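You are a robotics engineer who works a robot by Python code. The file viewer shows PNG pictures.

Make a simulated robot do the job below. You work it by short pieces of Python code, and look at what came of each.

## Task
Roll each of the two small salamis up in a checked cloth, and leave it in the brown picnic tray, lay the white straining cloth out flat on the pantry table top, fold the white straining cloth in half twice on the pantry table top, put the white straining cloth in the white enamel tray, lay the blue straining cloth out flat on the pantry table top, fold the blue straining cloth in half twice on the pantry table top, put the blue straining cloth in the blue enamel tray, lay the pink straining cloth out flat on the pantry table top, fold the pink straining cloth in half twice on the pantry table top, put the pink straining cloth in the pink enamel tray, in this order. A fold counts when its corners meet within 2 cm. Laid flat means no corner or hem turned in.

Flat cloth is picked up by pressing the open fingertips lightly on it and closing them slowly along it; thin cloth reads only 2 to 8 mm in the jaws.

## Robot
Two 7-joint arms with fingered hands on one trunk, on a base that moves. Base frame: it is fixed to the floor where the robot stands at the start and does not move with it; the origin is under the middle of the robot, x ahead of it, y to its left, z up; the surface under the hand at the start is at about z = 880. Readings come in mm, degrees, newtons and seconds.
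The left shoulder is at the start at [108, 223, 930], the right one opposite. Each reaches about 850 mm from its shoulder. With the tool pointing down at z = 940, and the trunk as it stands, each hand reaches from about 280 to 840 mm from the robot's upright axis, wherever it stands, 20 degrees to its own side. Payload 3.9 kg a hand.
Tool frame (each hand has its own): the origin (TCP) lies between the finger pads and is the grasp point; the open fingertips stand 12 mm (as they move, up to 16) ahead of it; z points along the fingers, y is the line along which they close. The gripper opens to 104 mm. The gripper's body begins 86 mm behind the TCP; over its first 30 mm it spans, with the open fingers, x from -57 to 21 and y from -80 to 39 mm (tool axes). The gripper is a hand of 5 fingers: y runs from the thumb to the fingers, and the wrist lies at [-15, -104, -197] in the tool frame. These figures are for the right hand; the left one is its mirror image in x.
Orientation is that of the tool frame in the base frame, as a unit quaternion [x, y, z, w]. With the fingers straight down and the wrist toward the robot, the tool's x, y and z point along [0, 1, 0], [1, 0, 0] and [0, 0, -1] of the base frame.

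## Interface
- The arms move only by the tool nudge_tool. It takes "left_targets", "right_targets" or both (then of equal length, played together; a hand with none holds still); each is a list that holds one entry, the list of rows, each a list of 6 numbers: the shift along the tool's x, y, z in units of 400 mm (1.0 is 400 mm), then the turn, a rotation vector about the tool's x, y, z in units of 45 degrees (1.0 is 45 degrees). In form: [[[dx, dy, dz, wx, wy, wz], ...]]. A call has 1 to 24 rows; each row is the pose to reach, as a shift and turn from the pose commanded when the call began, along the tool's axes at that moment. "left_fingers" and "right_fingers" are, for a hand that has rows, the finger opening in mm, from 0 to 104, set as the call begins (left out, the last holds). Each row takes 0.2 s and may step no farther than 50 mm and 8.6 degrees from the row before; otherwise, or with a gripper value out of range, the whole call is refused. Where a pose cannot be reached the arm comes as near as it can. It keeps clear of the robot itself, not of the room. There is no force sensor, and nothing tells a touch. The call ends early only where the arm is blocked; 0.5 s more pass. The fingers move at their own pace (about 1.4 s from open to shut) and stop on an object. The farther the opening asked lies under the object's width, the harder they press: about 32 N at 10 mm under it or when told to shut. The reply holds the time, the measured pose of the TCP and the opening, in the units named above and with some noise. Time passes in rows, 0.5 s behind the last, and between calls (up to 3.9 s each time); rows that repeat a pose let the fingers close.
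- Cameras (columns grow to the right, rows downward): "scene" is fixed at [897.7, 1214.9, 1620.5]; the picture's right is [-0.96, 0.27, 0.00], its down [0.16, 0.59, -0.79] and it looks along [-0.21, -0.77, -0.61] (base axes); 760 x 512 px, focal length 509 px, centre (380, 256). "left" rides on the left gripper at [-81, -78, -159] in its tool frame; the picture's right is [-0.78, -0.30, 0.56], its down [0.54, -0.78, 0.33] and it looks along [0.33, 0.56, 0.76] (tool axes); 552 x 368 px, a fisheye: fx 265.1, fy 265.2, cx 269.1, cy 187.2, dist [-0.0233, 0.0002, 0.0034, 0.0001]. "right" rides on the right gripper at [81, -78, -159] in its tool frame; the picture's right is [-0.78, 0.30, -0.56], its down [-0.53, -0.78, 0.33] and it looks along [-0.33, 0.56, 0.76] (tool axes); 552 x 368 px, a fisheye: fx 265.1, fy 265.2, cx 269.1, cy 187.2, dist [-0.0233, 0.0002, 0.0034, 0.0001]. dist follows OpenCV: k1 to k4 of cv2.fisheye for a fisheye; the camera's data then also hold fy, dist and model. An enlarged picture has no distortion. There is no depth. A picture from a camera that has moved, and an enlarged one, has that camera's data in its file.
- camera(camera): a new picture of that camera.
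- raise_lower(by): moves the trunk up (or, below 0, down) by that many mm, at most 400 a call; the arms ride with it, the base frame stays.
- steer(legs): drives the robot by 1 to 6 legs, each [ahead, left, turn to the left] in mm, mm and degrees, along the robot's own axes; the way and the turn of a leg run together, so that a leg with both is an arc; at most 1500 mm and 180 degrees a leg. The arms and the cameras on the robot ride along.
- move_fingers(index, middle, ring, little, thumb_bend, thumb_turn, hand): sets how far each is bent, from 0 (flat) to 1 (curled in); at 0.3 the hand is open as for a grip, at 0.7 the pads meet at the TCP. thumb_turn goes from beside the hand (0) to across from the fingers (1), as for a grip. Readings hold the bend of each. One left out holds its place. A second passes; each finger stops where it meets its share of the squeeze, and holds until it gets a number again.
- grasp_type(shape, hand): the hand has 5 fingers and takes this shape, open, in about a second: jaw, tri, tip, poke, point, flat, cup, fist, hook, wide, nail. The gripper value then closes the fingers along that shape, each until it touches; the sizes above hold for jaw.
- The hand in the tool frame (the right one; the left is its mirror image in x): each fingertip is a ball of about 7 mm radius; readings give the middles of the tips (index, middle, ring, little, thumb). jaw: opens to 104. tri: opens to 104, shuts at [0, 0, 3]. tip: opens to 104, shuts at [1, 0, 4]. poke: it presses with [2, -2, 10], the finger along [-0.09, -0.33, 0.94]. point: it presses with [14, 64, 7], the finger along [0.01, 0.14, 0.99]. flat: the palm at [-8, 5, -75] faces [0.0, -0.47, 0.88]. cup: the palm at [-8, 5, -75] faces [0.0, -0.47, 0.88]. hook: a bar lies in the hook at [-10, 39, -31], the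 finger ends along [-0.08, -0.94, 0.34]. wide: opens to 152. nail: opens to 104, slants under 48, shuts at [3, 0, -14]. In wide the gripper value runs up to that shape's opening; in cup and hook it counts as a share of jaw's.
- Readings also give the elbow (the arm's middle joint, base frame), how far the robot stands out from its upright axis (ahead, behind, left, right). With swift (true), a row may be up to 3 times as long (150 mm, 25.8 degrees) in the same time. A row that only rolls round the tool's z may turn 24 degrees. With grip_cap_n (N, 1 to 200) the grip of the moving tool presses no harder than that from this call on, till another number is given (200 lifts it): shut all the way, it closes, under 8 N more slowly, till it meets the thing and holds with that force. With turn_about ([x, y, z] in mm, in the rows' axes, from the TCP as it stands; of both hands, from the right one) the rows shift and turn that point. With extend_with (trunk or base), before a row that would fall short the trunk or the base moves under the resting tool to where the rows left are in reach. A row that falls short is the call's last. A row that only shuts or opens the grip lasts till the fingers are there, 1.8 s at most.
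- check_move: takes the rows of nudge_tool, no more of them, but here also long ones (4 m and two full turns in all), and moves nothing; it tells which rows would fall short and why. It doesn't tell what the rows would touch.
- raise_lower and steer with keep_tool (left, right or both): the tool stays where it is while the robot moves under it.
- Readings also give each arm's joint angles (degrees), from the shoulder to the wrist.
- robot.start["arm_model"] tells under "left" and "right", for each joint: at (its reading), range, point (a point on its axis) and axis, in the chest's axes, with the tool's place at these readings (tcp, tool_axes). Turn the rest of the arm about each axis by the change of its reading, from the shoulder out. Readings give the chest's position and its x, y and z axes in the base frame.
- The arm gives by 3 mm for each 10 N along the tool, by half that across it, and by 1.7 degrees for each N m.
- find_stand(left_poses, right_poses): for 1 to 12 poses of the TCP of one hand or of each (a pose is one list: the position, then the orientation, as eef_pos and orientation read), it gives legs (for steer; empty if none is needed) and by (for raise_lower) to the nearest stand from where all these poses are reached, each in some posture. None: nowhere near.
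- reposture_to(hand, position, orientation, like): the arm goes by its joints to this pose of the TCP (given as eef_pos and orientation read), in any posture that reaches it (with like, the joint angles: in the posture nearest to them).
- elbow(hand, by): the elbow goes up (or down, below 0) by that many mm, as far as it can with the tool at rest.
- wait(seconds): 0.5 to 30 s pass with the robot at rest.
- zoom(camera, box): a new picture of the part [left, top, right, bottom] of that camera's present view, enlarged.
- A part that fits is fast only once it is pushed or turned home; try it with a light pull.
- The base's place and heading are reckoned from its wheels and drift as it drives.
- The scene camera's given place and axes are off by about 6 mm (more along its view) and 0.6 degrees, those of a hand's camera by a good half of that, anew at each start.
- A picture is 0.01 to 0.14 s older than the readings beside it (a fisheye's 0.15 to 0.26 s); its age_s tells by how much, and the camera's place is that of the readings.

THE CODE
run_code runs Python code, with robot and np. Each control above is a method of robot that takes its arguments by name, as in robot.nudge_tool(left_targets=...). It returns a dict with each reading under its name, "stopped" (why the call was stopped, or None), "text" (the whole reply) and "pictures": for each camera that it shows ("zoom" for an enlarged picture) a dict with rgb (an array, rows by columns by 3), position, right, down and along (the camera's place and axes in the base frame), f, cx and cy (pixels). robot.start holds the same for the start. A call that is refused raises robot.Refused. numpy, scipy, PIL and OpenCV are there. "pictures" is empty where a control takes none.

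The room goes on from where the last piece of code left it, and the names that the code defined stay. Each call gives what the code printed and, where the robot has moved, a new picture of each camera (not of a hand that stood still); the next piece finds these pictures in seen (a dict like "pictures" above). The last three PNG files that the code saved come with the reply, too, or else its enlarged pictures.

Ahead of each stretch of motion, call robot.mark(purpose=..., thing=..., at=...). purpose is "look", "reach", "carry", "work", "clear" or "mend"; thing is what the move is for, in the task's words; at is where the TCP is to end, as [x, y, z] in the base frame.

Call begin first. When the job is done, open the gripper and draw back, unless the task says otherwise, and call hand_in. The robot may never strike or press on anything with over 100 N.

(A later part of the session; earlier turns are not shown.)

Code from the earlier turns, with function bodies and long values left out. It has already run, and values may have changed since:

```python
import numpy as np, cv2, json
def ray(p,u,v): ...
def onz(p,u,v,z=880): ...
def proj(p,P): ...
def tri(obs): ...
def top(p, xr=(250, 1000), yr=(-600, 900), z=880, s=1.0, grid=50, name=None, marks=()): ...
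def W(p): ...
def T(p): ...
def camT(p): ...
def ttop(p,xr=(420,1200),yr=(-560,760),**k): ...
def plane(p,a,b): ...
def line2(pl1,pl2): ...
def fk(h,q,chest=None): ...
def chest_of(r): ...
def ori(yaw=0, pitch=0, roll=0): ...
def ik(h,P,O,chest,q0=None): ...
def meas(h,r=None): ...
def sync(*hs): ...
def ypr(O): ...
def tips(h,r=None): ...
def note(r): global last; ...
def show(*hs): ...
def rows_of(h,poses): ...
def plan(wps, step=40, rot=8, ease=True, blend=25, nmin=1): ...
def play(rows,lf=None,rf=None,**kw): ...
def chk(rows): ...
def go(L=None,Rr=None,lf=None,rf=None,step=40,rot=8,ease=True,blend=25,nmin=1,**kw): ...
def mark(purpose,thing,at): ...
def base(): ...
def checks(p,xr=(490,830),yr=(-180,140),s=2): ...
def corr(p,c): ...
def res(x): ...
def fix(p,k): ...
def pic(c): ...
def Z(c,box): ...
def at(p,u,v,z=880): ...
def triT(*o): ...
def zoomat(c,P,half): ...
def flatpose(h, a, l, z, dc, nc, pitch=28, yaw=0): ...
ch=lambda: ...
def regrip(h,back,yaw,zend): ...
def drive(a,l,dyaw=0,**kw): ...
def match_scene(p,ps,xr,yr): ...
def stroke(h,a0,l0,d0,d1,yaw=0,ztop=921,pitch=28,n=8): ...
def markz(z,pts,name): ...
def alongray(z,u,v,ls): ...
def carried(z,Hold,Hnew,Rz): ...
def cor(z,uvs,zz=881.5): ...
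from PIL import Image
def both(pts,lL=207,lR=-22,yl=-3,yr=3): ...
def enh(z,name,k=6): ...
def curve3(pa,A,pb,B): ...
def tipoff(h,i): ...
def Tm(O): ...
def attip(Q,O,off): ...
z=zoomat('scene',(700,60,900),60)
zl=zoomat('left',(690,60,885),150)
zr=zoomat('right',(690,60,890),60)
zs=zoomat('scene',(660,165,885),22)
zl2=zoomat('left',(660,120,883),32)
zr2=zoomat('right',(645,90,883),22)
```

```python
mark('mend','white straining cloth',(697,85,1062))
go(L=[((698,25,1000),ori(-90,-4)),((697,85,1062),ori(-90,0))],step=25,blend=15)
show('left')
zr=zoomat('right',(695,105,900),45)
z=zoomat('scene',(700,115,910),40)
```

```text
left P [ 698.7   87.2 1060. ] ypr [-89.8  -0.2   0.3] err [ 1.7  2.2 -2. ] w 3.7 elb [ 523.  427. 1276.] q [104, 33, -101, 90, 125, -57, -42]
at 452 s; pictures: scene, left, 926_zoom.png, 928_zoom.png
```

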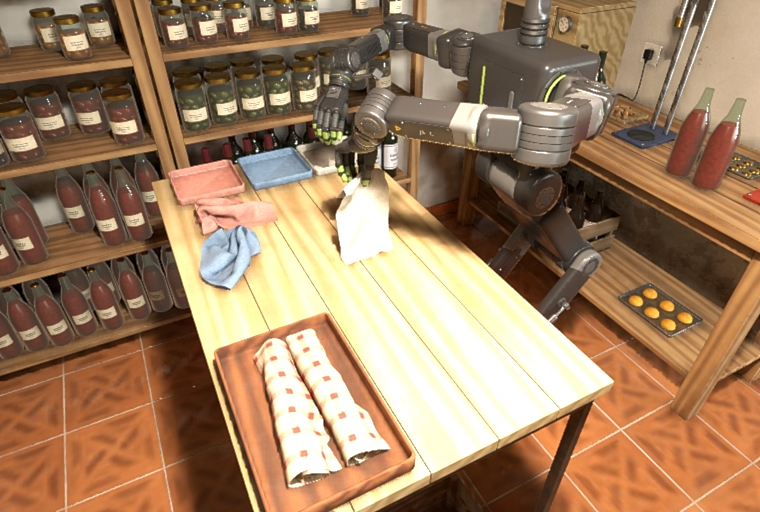

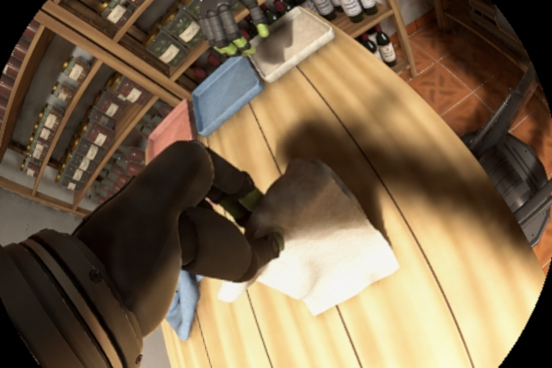

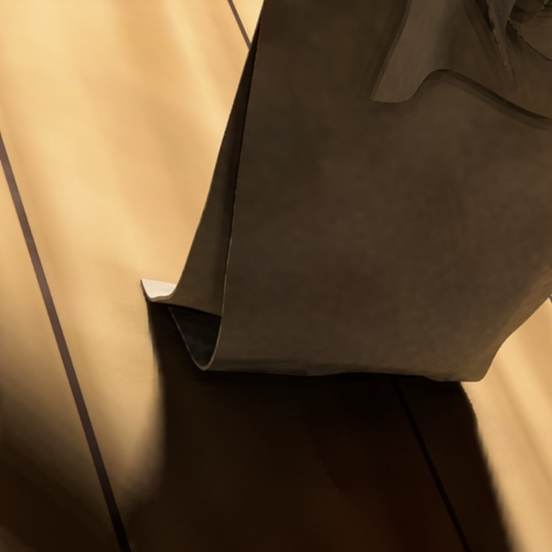

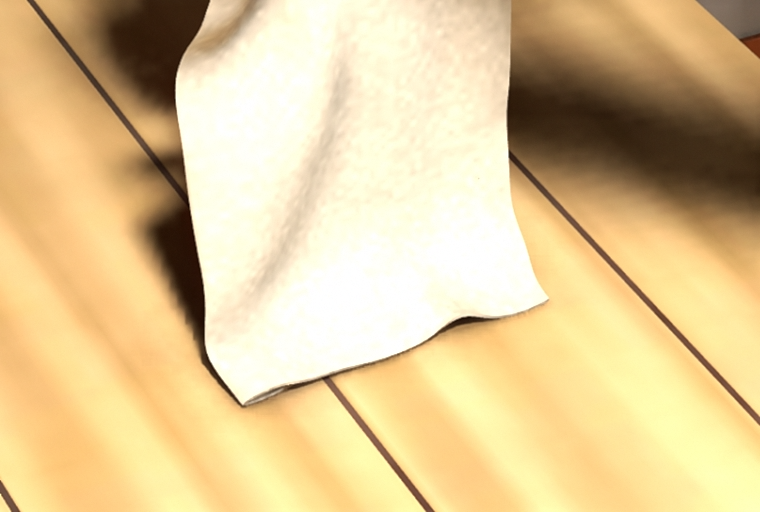

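```python
print('L3',at(zr,142,280,883).round(1),'L4 edge end',at(zr,170,305,881.5).round(1),'bend',at(zr,203,370,884).round(1))
print(cor(z,[(548,298),(245,404)],883))
zr2=zoomat('right',(645,115,885),16)
g=np.clip((zr2['rgb']/255.)**0.45*255,0,255).astype(np.uint8); Image.fromarray(g).save('g.png')
```

```text
L3 [639.4 125.3 883. ] L4 edge end [647.5 117.4 881.5] bend [650.1  82.4 884. ]
[[639.  134.5]
 [767.9 142. ]]
at 452 s; pictures: g.png
```

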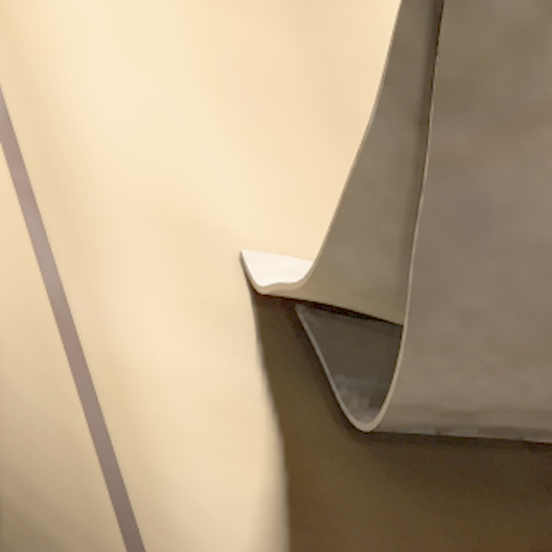

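```python
mark('work','white straining cloth',(714,35,935))
go(L=[((707,35,995),ori(-86,-4)),((717,-32,945),ori(-85,0)),((717,-10,945),ori(-85,22)),((714,35,935),ori(-85,42))],step=20,rot=7,blend=10)
show('left')
z=zoomat('scene',(705,60,900),48)
zr=zoomat('right',(700,50,905),55)
zl=zoomat('left',(690,70,890),130)
```

```text
left P [715.6  37.  931.3] ypr [-84.8  41.7   0.2] err [ 1.6  2.  -3.7] w 3.6 elb [ 474.  436. 1055.] q [55, 35, -69, 80, 142, -43, -87]
at 456 s; pictures: scene, left, 934_zoom.png, 936_zoom.png, 938_zoom.png
```

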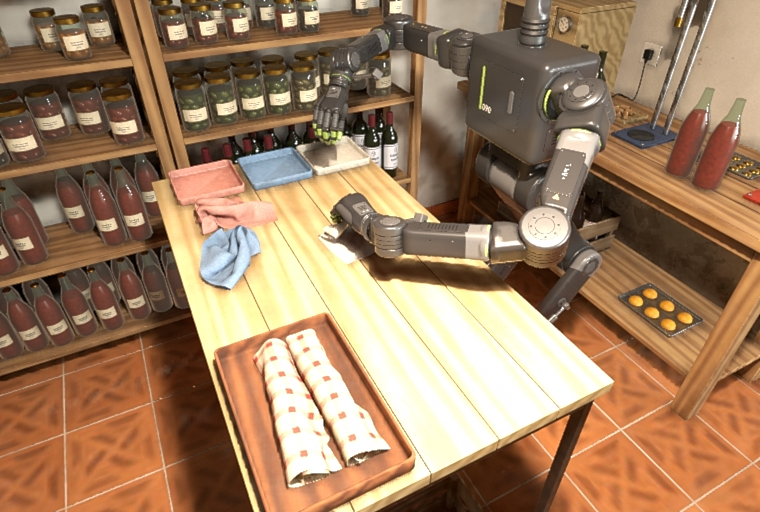

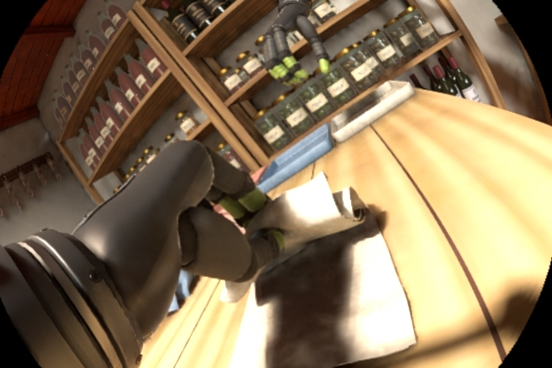

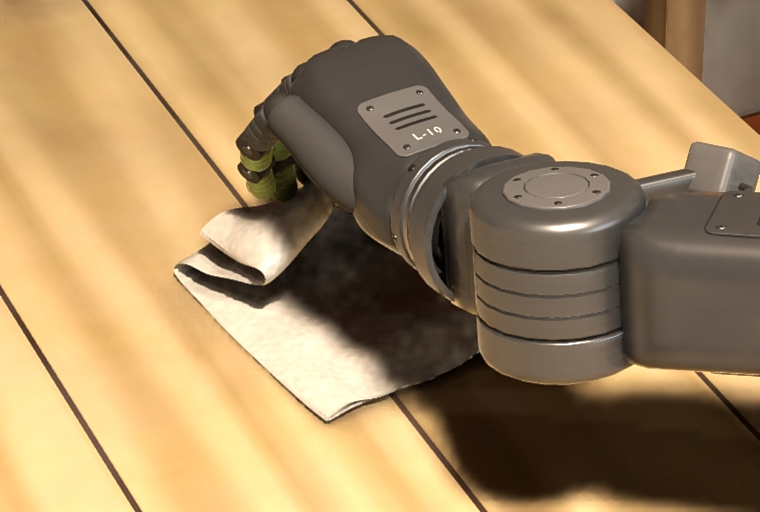

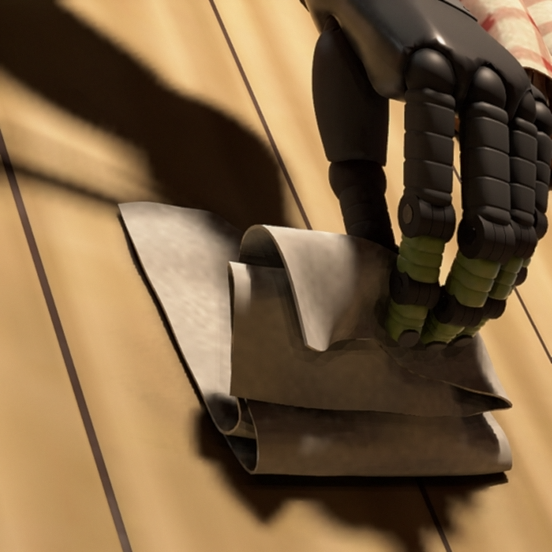

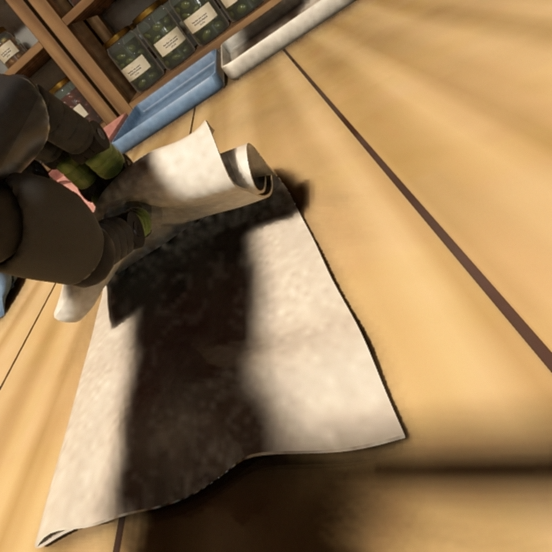

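```python
print('fold',cor(zr,[(252,472),(380,474),(508,470),(225,432)],886),cor(z,[(174,271)],886))
print('fold far',triT((zr,510,465),(z,174,270)))
print('tail far corner',triT((zr,511,405),(z,201,232)))
print('L2 corner',triT((zr,315,350),(zl,207,122)),'L1 apex',triT((zr,230,264),(zl,248,145)))
print('end',cor(zl,[(406,436),(38,545)],883),cor(z,[(328,421)],883),cor(zr,[(119,205)],883))
```

```text
fold [[657.2 -17.1]
 [713.3 -10.9]
 [786.4   0.8]
 [652.2   1.5]] [[788.1   9.2]]
fold far (array([788.4,   5.5, 885. ]), [1.6, 1.6])
tail far corner (array([778.1,  18. , 911. ]), [1.7, 1.7])
L2 corner (array([664.8,  -5.6, 939.1]), [0.4, 0.4]) L1 apex (array([647.2,  35.7, 933.5]), [1.4, 1.4])
end [[639.8 125. ]
 [768.4 139.5]] [[768.2 141.8]] [[642.9 122.4]]
at 456 s; pictures: none, as the robot has not moved
```

```python
mark('work','white straining cloth',(712,45,985))
go(L=[((714,39,930),ori(-85,42))],lf=34,nmin=2)
go(L=[((712,62,945),ori(-85,35)),((714,45,990),ori(-84,0))],step=18,rot=7,blend=10,lf=70)
show('left')
z=zoomat('scene',(710,50,900),42)
zr=zoomat('right',(700,40,900),48)
zl=zoomat('left',(700,50,890),100)
```

```text
left P [717.   45.8 986.6] ypr [-83.7  -0.4   0.2] err [ 3.   0.8 -3.4] w 68.2 elb [ 544.  398. 1216.] q [92, 28, -96, 86, 110, -52, -32]
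at 460 s; pictures: scene, left, 943_zoom.png, 945_zoom.png, 947_zoom.png
```

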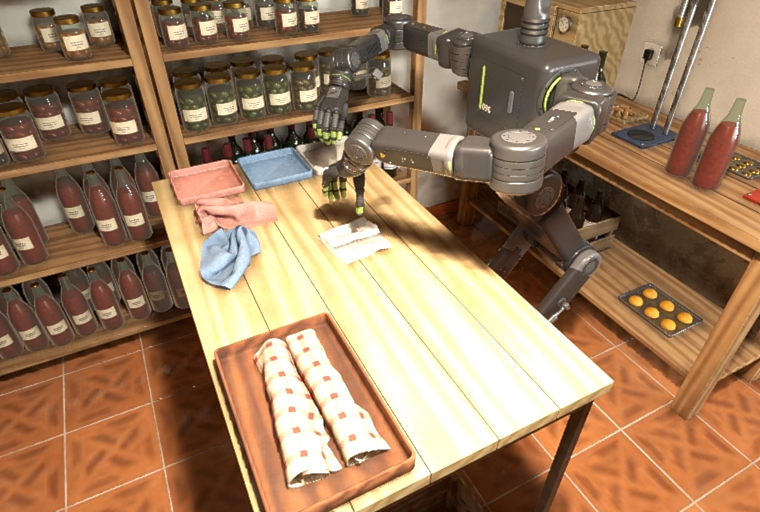

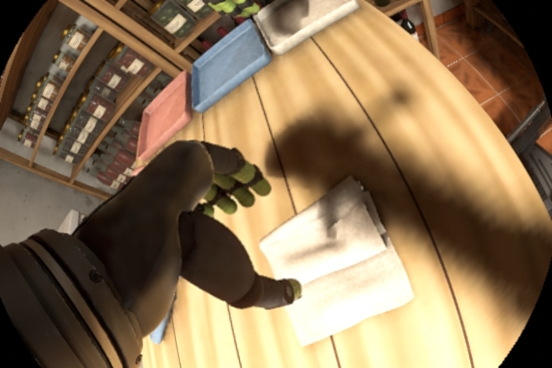

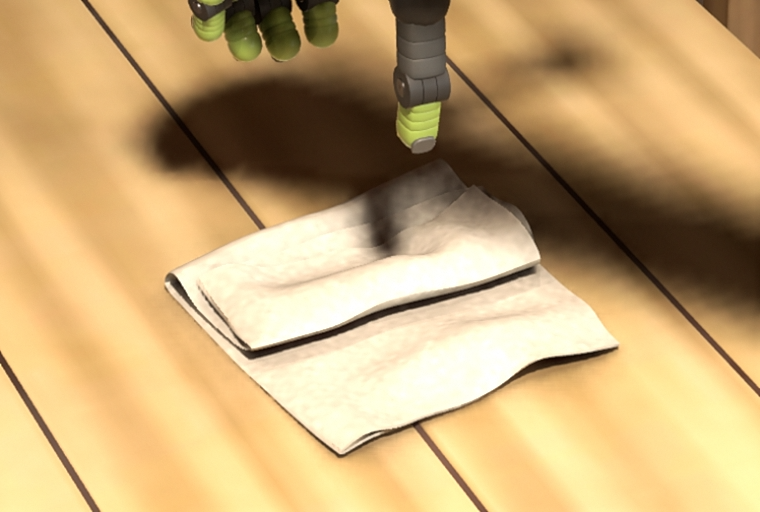

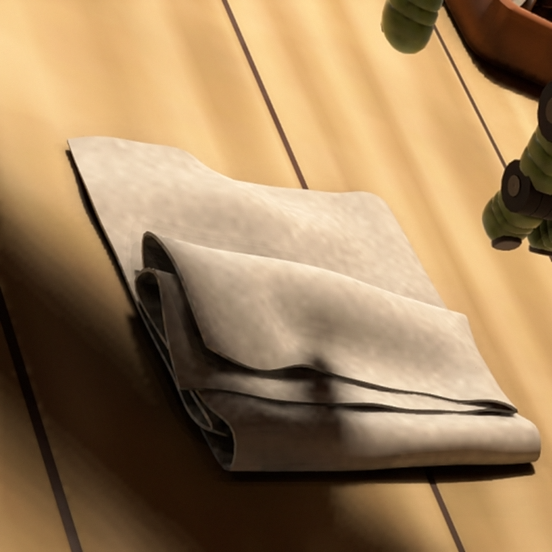

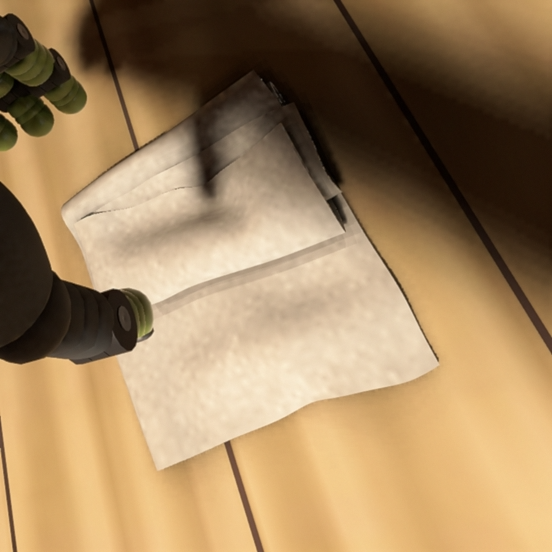

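```python
zr2=zoomat('right',(715,15,895),30); zl2=zoomat('left',(715,20,895),55)
print('tail far corner',triT((zr,515,410),(z,198,283)),'L1 corner',triT((zr,178,388),(zl,290,103)),'L2 corner',triT((zr,205,345),(zl,283,124)))
print('apex near L2',triT((zr,148,234),(zl,345,232),(z,539,258)),'apex far',triT((zr,467,315),(z,253,348)))
print('fold near top',triT((zr,233,440),(zl,253,71)),'fold far',triT((zr,539,450),(z,166,280),(zl,62,210)))
print(cor(zr,[(228,470),(536,462)],884))
print('end',cor(zl,[(438,365),(160,470)],883),cor(z,[(618,346),(341,453)],883))
```

```text
tail far corner (array([780.2,  20.5, 891.2]), [2.0, 2.0]) L1 corner (array([647.6,   8.2, 888.5]), [0.5, 0.5]) L2 corner (array([654.9,  19.5, 897.7]), [1.7, 1.7])
apex near L2 (array([650.6,  72.1, 893.7]), [3.1, 1.5, 1.7]) apex far (array([777.6,  71.2, 890.8]), [2.4, 2.4])
fold near top (array([656.9, -14.3, 892.3]), [0.8, 0.8]) fold far (array([789.4,   7.2, 885.7]), [2.6, 2.0, 1.6])
[[ 6.576e+02 -1.950e+01]
 [ 7.886e+02  4.000e-01]]
end [[641.  126.6]
 [767.9 142. ]] [[641.5 127.7]
 [768.2 141. ]]
at 460 s; pictures: 950_zoom.png, 952_zoom.png
```

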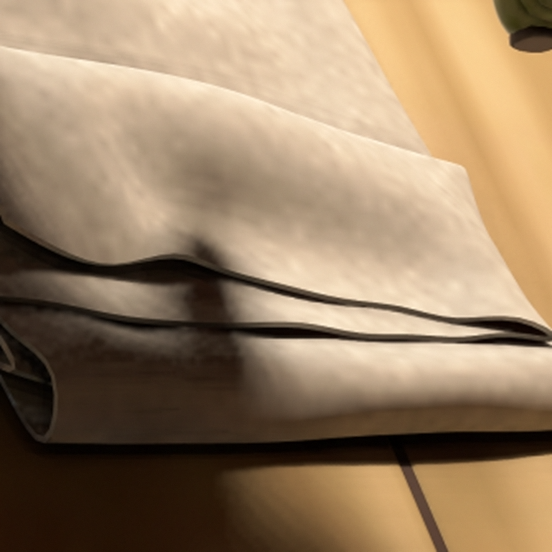

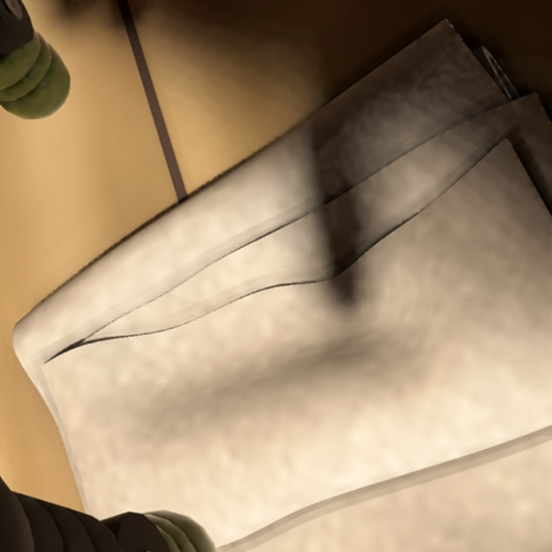

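```python
mark('work','white straining cloth',(709,39,898))
go(L=[((708,38.5,915),ori(-83,5)),((708,38.5,899),ori(-83,5))],lf=74,step=22,blend=4)
show('left'); print(tips('left').round(1))
zr=zoomat('right',(700,30,895),42)
z=zoomat('scene',(720,40,895),36)
```

```text
left P [711.4  40.4 896.8] ypr [-82.6   4.8   0.2] err [ 3.4  1.9 -2.2] w 72.7 elb [ 539.  404. 1156.] q [81, 29, -97, 85, 106, -41, -38]
[[ 7.110e+02 -3.600e+00  8.964e+02]
 [ 7.279e+02 -2.000e+00  8.955e+02]
 [ 7.450e+02  3.000e-01  9.007e+02]
 [ 7.591e+02  4.100e+00  9.140e+02]
 [ 7.054e+02  8.430e+01  8.898e+02]]
at 461 s; pictures: scene, left, 955_zoom.png, 957_zoom.png
```

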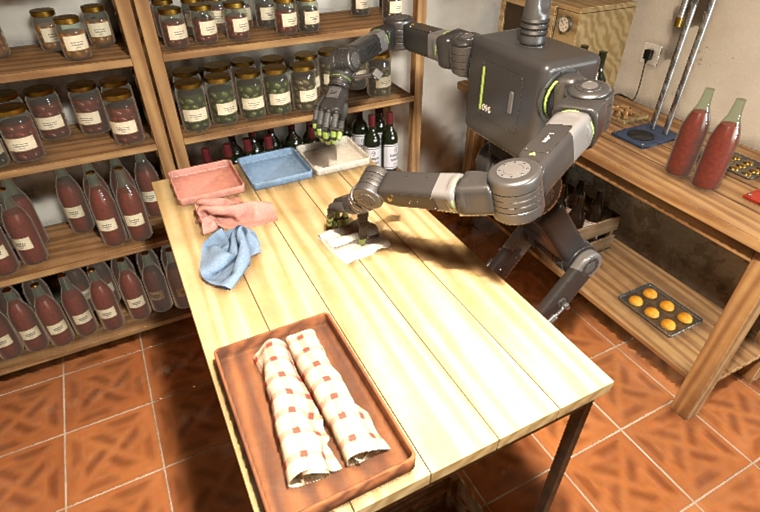

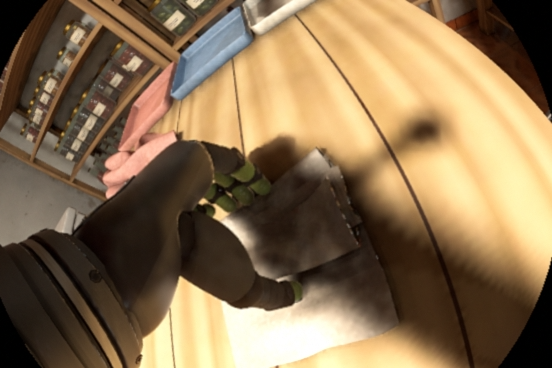

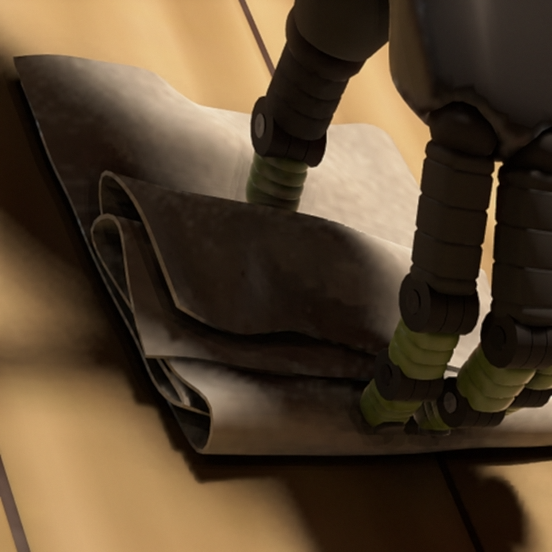

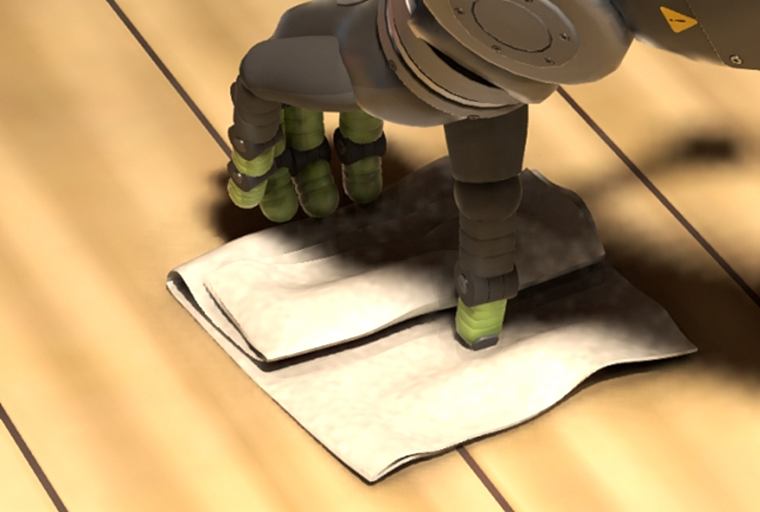

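```python
go(L=[((708,40,896.5),ori(-83,2))],nmin=1)
go(L=[((708,40,896.5),ori(-83,2.5))],lf=52,nmin=2)
show('left'); print(tips('left').round(1))
zr=zoomat('right',(700,30,895),42)
z=zoomat('scene',(720,40,895),36)
```

```text
left P [711.8  41.4 894.8] ypr [-82.5   2.1   0.1] err [ 3.8  1.4 -1.7] w 48.2 elb [ 541.  397. 1159.] q [82, 27, -98, 85, 105, -42, -36]
[[709.4   9.7 891.2]
 [727.4  10.4 892. ]
 [744.   13.8 896.1]
 [757.9  14.6 908.5]
 [708.   68.9 891.7]]
at 464 s; pictures: scene, left, 962_zoom.png, 964_zoom.png
```

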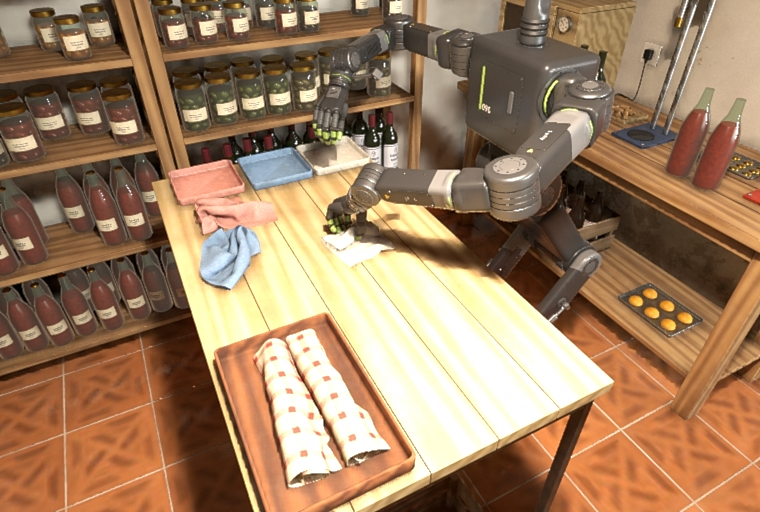

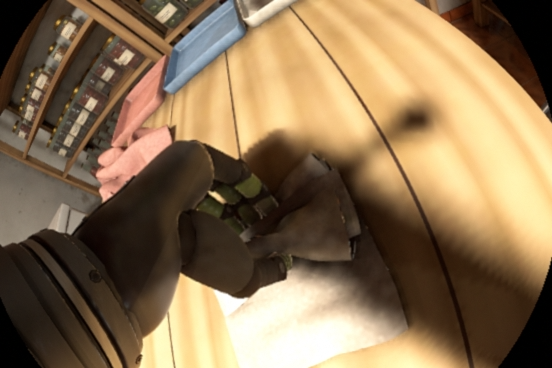

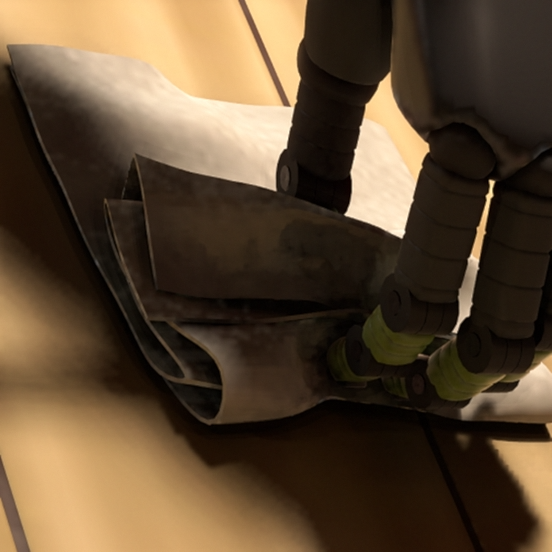

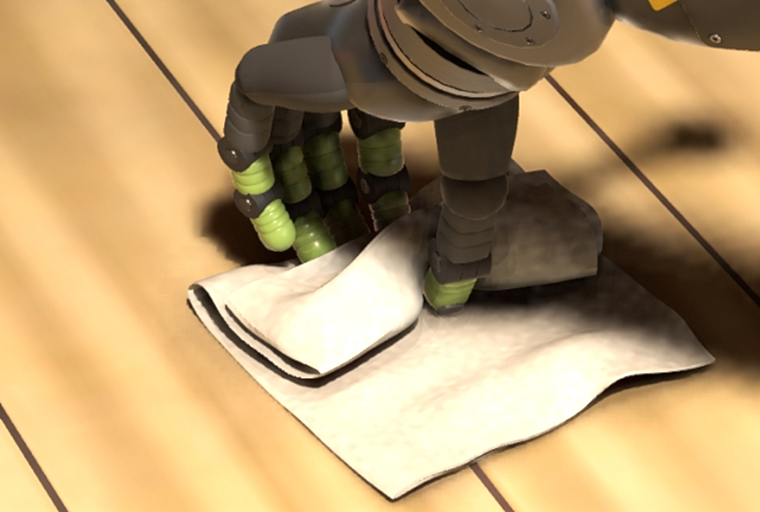

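```python
zl=zoomat('left',(705,20,897),55); zr2=zoomat('right',(700,12,897),20)
gm=lambda z,n,g=0.5: Image.fromarray(np.clip((z['rgb']/255.)**g*255,0,255).astype(np.uint8)).save(n)
gm(zl,'a.png'); gm(zr2,'b.png')
```

```text
at 464 s; pictures: a.png, b.png
```

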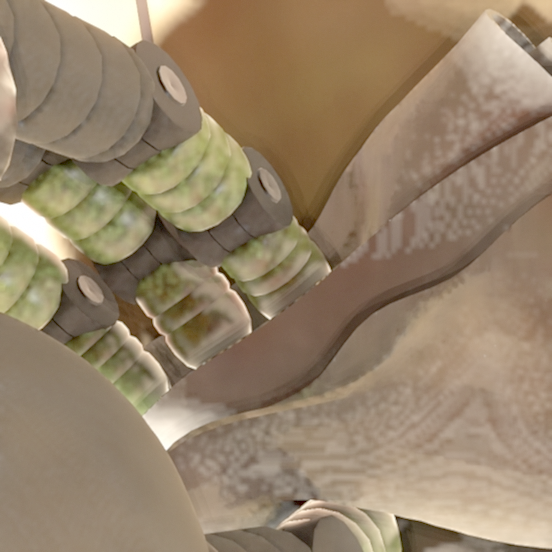

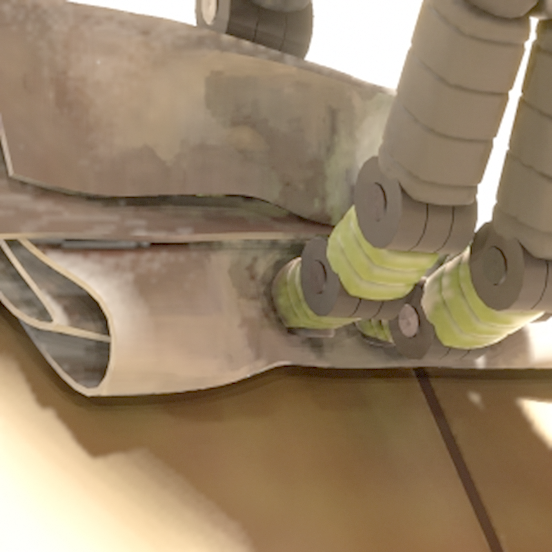

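```python
print(curve3(zr2,[(250,236),(290,235)],zl,[(420,198),(380,230),(330,272),(260,325),(180,382)]).round(1))
go(L=[((707.5,46,898),ori(-83,5))],lf=40,nmin=2)
show('left'); print(tips('left').round(1))
zl=zoomat('left',(705,30,897),70); zr2=zoomat('right',(700,22,900),30)
gm(zl,'a.png'); gm(zr2,'b.png')
```

```text
[[6.970e+02 2.430e+01 8.963e+02 1.000e-01]
 [7.058e+02 2.640e+01 8.964e+02 0.000e+00]]
left P [709.8  49.3 896.2] ypr [-82.6   4.5   0.1] err [ 2.3  3.3 -1.8] w 40.6 elb [ 536.  408. 1160.] q [81, 30, -98, 86, 107, -41, -39]
[[706.8  21.7 894.7]
 [724.5  24.  895.1]
 [740.8  25.9 898.1]
 [755.4  27.3 910.7]
 [707.2  75.1 891.7]]
at 465 s; pictures: scene, left, a.png, b.png
```

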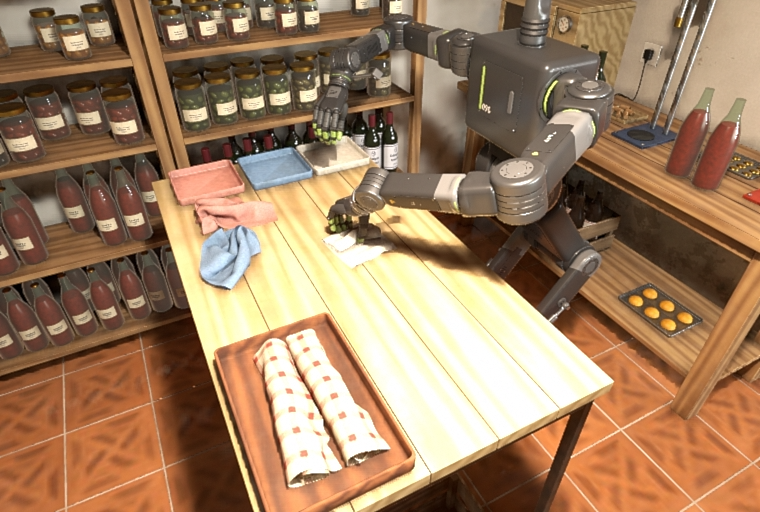

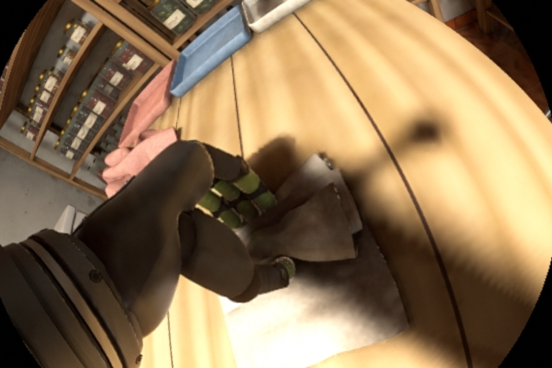

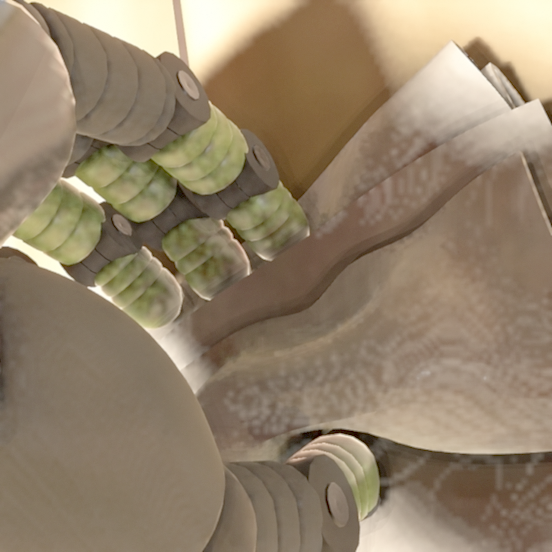

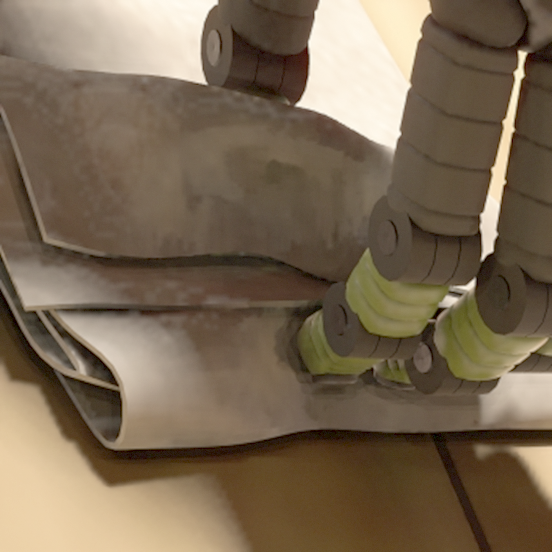

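```python
go(L=[((707.5,46,897.5),ori(-83,5))],lf=27,nmin=2)
show('left'); print(tips('left').round(1))
zl=zoomat('left',(705,35,897),70); zr2=zoomat('right',(700,28,900),30)
gm(zl,'a.png'); gm(zr2,'b.png')
```

```text
left P [709.9  48.5 894. ] ypr [-82.6   4.5   0.1] err [ 2.4  2.5 -3.5] w 26.8 elb [ 536.  407. 1154.] q [81, 30, -98, 86, 107, -40, -39]
[[706.4  31.6 893.4]
 [723.2  31.4 893.1]
 [740.2  35.7 895.5]
 [754.1  34.5 907.9]
 [706.8  56.3 895. ]]
at 467 s; pictures: scene, left, a.png, b.png
```

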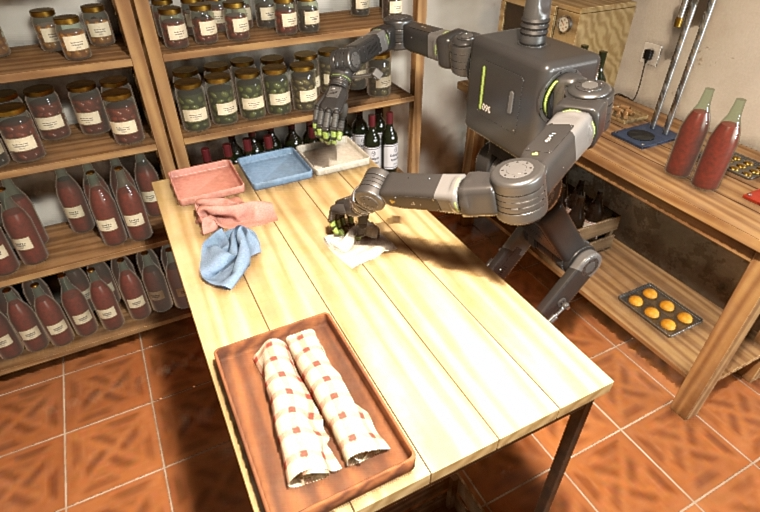

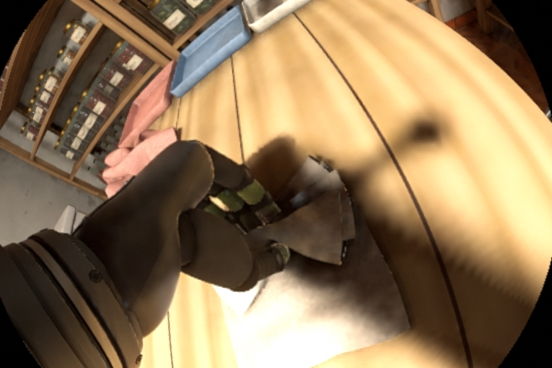

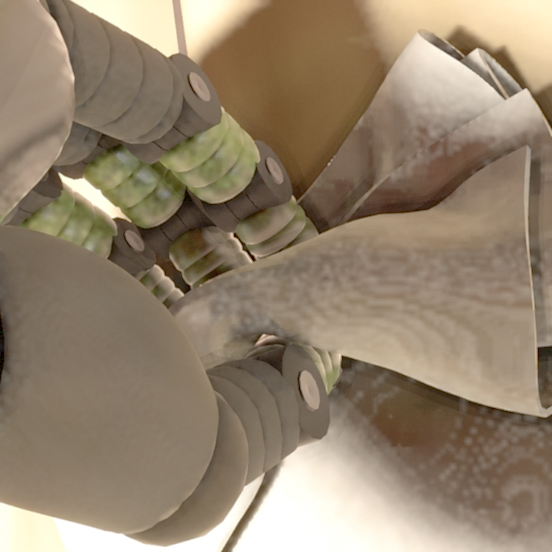

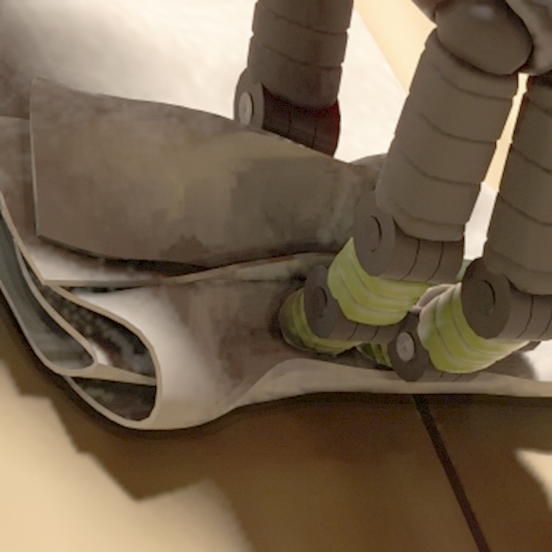

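```python
go(L=[((707,51,901),ori(-83,16))],lf=17,nmin=2)
print(tips('left').round(1))
zl=zoomat('left',(705,45,900),70); zr2=zoomat('right',(700,35,903),30)
gm(zl,'a.png'); gm(zr2,'b.png')
```

```text
[[706.3  35.3 899.2]
 [722.4  37.2 900.7]
 [739.3  41.2 903.5]
 [753.9  44.8 916.7]
 [707.9  67.9 891.8]]
at 468 s; pictures: scene, left, a.png, b.png
```

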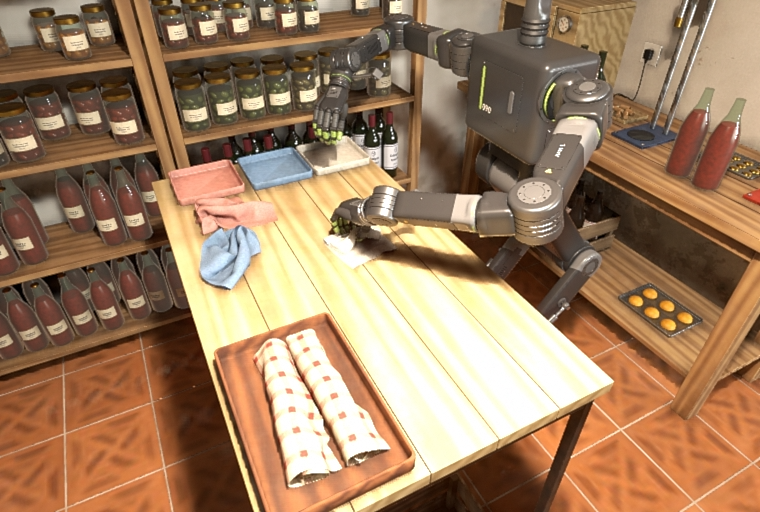

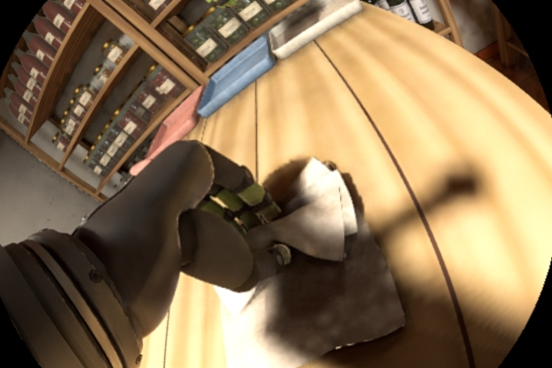

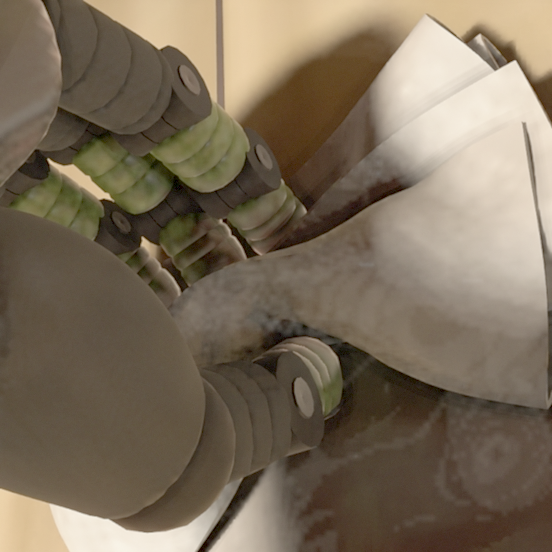

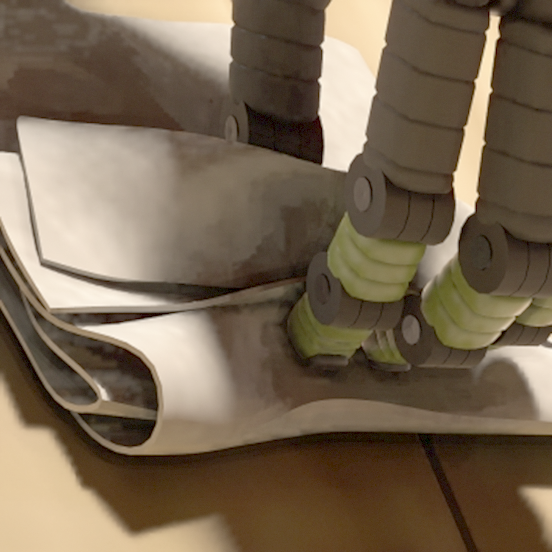

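```python
def tiprow(Q,yaw,p,w,hand='left',bias=(2.5,2.5,-2.5)):
    O=ori(yaw,p); off=np.array([-6 if hand=='left' else 6,w/2+7.5,4.5]); return (np.array(Q,float)-O@off-np.array(bias),O)
T_=[(39,898.5,9,32),(44,898,2,47),(50,898,-5,62),(57,899,-11,70),(66,901,-14,70),(76,902,-14,70),(88,901,-14,70),(100,899,-14,70),(110,898,-14,70)]
rows={'left':[tiprow((706-0.12*(l-35),l,z),-83,p,w) for l,z,p,w in T_]}
play(rows,lf=70)
show('left'); print(tips('left').round(1))
zr=zoomat('right',(700,70,895),48)
z=zoomat('scene',(710,75,895),42)
```

```text
left P [698.3 151.2 913.5] ypr [-82.6 -14.1  -0.2] err [ 2.7  3.1 -1.6] w 68.1 elb [ 526.  437. 1211.] q [92, 35, -106, 91, 103, -55, -32]
[[697.1 110.7 899.3]
 [713.7 113.2 899.6]
 [731.4 114.4 901.5]
 [746.3 112.7 915.5]
 [693.1 193.2 920.8]]
at 470 s; pictures: scene, left, 990_zoom.png, 992_zoom.png
```

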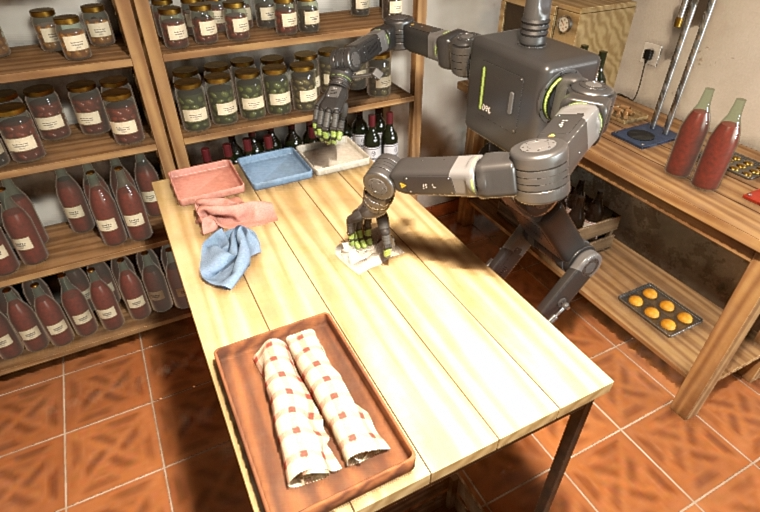

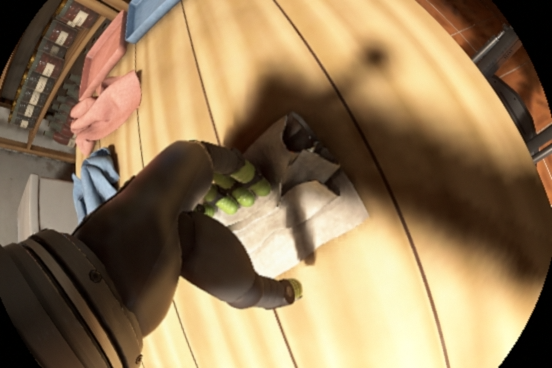

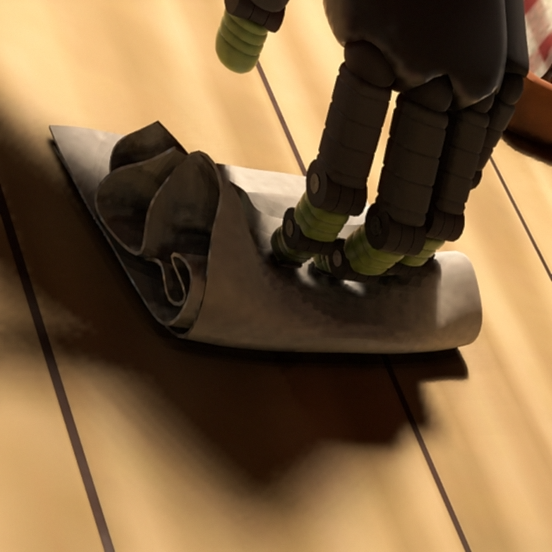

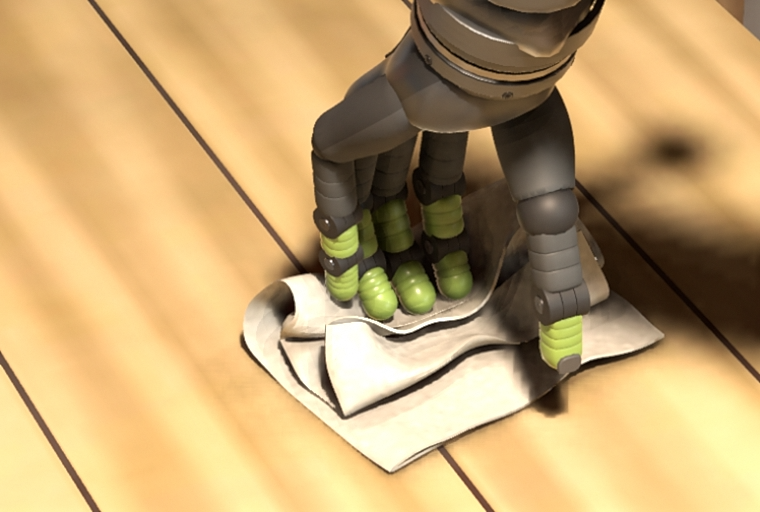

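```python
zl=zoomat('left',(705,120,897),70); zs=zoomat('scene',(715,115,897),20); zr2=zoomat('right',(675,105,900),26)
gm(zl,'a.png',0.7); Image.fromarray(zs['rgb']).save('s.png'); gm(zr2,'b.png',0.6)
```

```text
at 470 s; pictures: a.png, s.png, b.png
```

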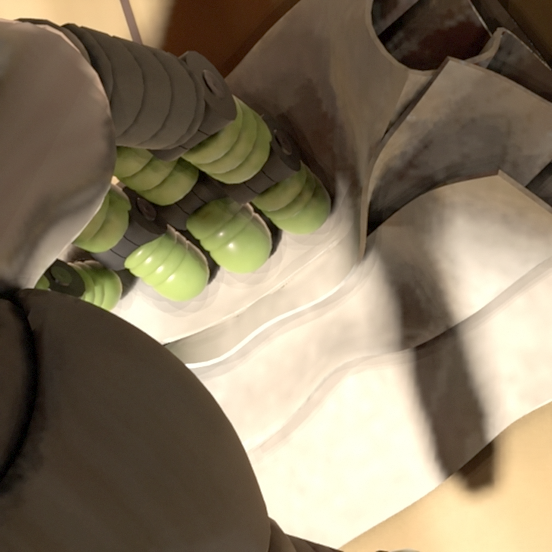

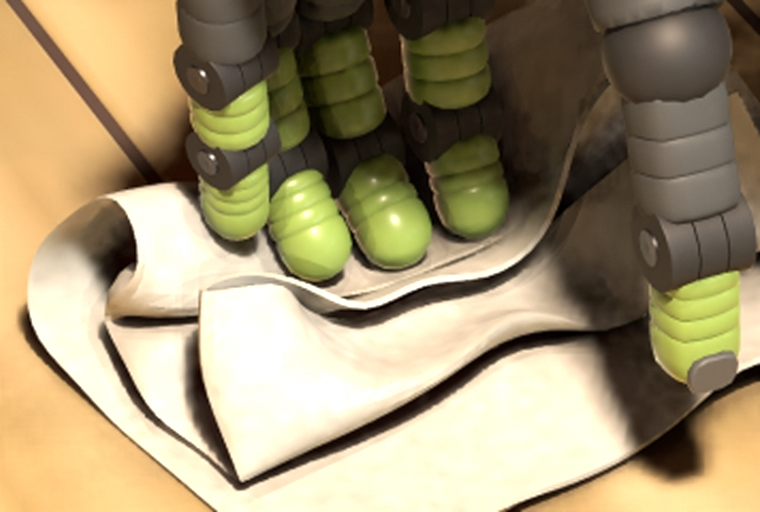

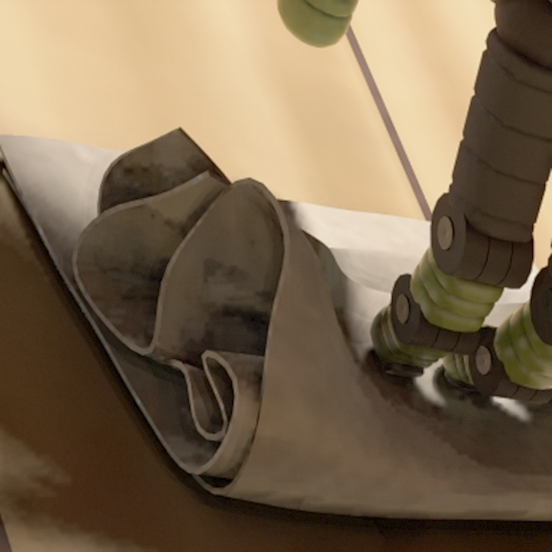

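```python
print('bright');print(curve3(zs,[(260,281),(300,287),(340,303),(380,304),(430,285),(480,275),(520,262)],zl,[(150,385),(187,366),(220,360),(260,330),(300,308),(335,295),(360,265),(368,230)]).round(1))
print('thin');print(curve3(zs,[(360,294),(400,280),(450,262),(495,243)],zl,[(130,360),(165,343),(210,325),(260,295),(310,263),(340,240)]).round(1))
print('apex');print(curve3(zs,[(300,450),(400,400),(480,355),(560,332)],zl,[(200,490),(250,450),(300,410),(340,370),(410,350),(480,310),(550,262)]).round(1))
print('far corner',at(zs,201,290,910).round(1), 'base end',cor(z,[(392,470),(663,335)],883))
```

```text
bright
[[7.433e+02 1.314e+02 9.084e+02 3.900e+00]
 [7.392e+02 1.342e+02 9.100e+02 7.000e-01]
 [7.316e+02 1.331e+02 9.037e+02 1.000e-01]
 [7.239e+02 1.342e+02 9.015e+02 0.000e+00]
 [7.127e+02 1.318e+02 9.006e+02 1.000e-01]
 [7.019e+02 1.307e+02 8.985e+02 0.000e+00]
 [6.940e+02 1.314e+02 8.993e+02 0.000e+00]]
thin
[[723.7 124.8 897.5   0. ]
 [715.1 123.9 897.2   0. ]
 [704.2 122.7 896.9   0. ]
 [694.3 121.4 897.2   0. ]]
apex
[[7.490e+02 1.569e+02 8.908e+02 2.100e+00]
 [7.302e+02 1.555e+02 8.963e+02 1.000e-01]
 [7.117e+02 1.508e+02 8.968e+02 0.000e+00]
 [6.935e+02 1.468e+02 8.933e+02 1.000e-01]]
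far corner [755.8 126.  910. ] base end [[756.9 186.5]
 [626.1 158.7]]
at 470 s; pictures: none, as the robot has not moved
```

```python
mark('mend','white straining cloth',(702,118,896))
T_=[(110.7,899,-6,55),(110.7,899,2,43),(110.7,898.5,9.5,43)]
play({'left':[tiprow((697,l,z),-83,p,w) for l,z,p,w in T_]},lf=43)
print(tips('left').round(1))
T_=[(99,898,7.5,55),(86,897.5,6,68),(73,897,5,81),(68,896.5,4.6,86)]
play({'left':[tiprow((697-0.12*(l-110.7),l,z),-83,p,w) for l,z,p,w in T_]},lf=86)
show('left'); print(tips('left').round(1))
zr=zoomat('right',(690,100,895),42); gm(zr,'b.png',0.7)
zs=zoomat('scene',(705,115,895),32); Image.fromarray(zs['rgb']).save('s.png')
zl=zoomat('left',(700,125,895),90); gm(zl,'a.png',0.8)
```

```text
[[694.5 115.2 899.3]
 [712.4 114.6 899.5]
 [728.  120.9 903.1]
 [742.1 121.8 915.4]
 [695.  162.1 893.6]]
left P [700.8 119.3 897.2] ypr [-82.8   4.    0. ] err [ 1.4  2.7 -2.2] w 84.3 elb [ 505.  460. 1164.] q [81, 40, -98, 90, 111, -43, -46]
[[701.4  68.7 896.4]
 [717.9  71.1 897.2]
 [734.9  73.3 900.4]
 [750.   75.7 916.8]
 [694.  169.2 890.8]]
at 472 s; pictures: scene, left, b.png, s.png, a.png
```

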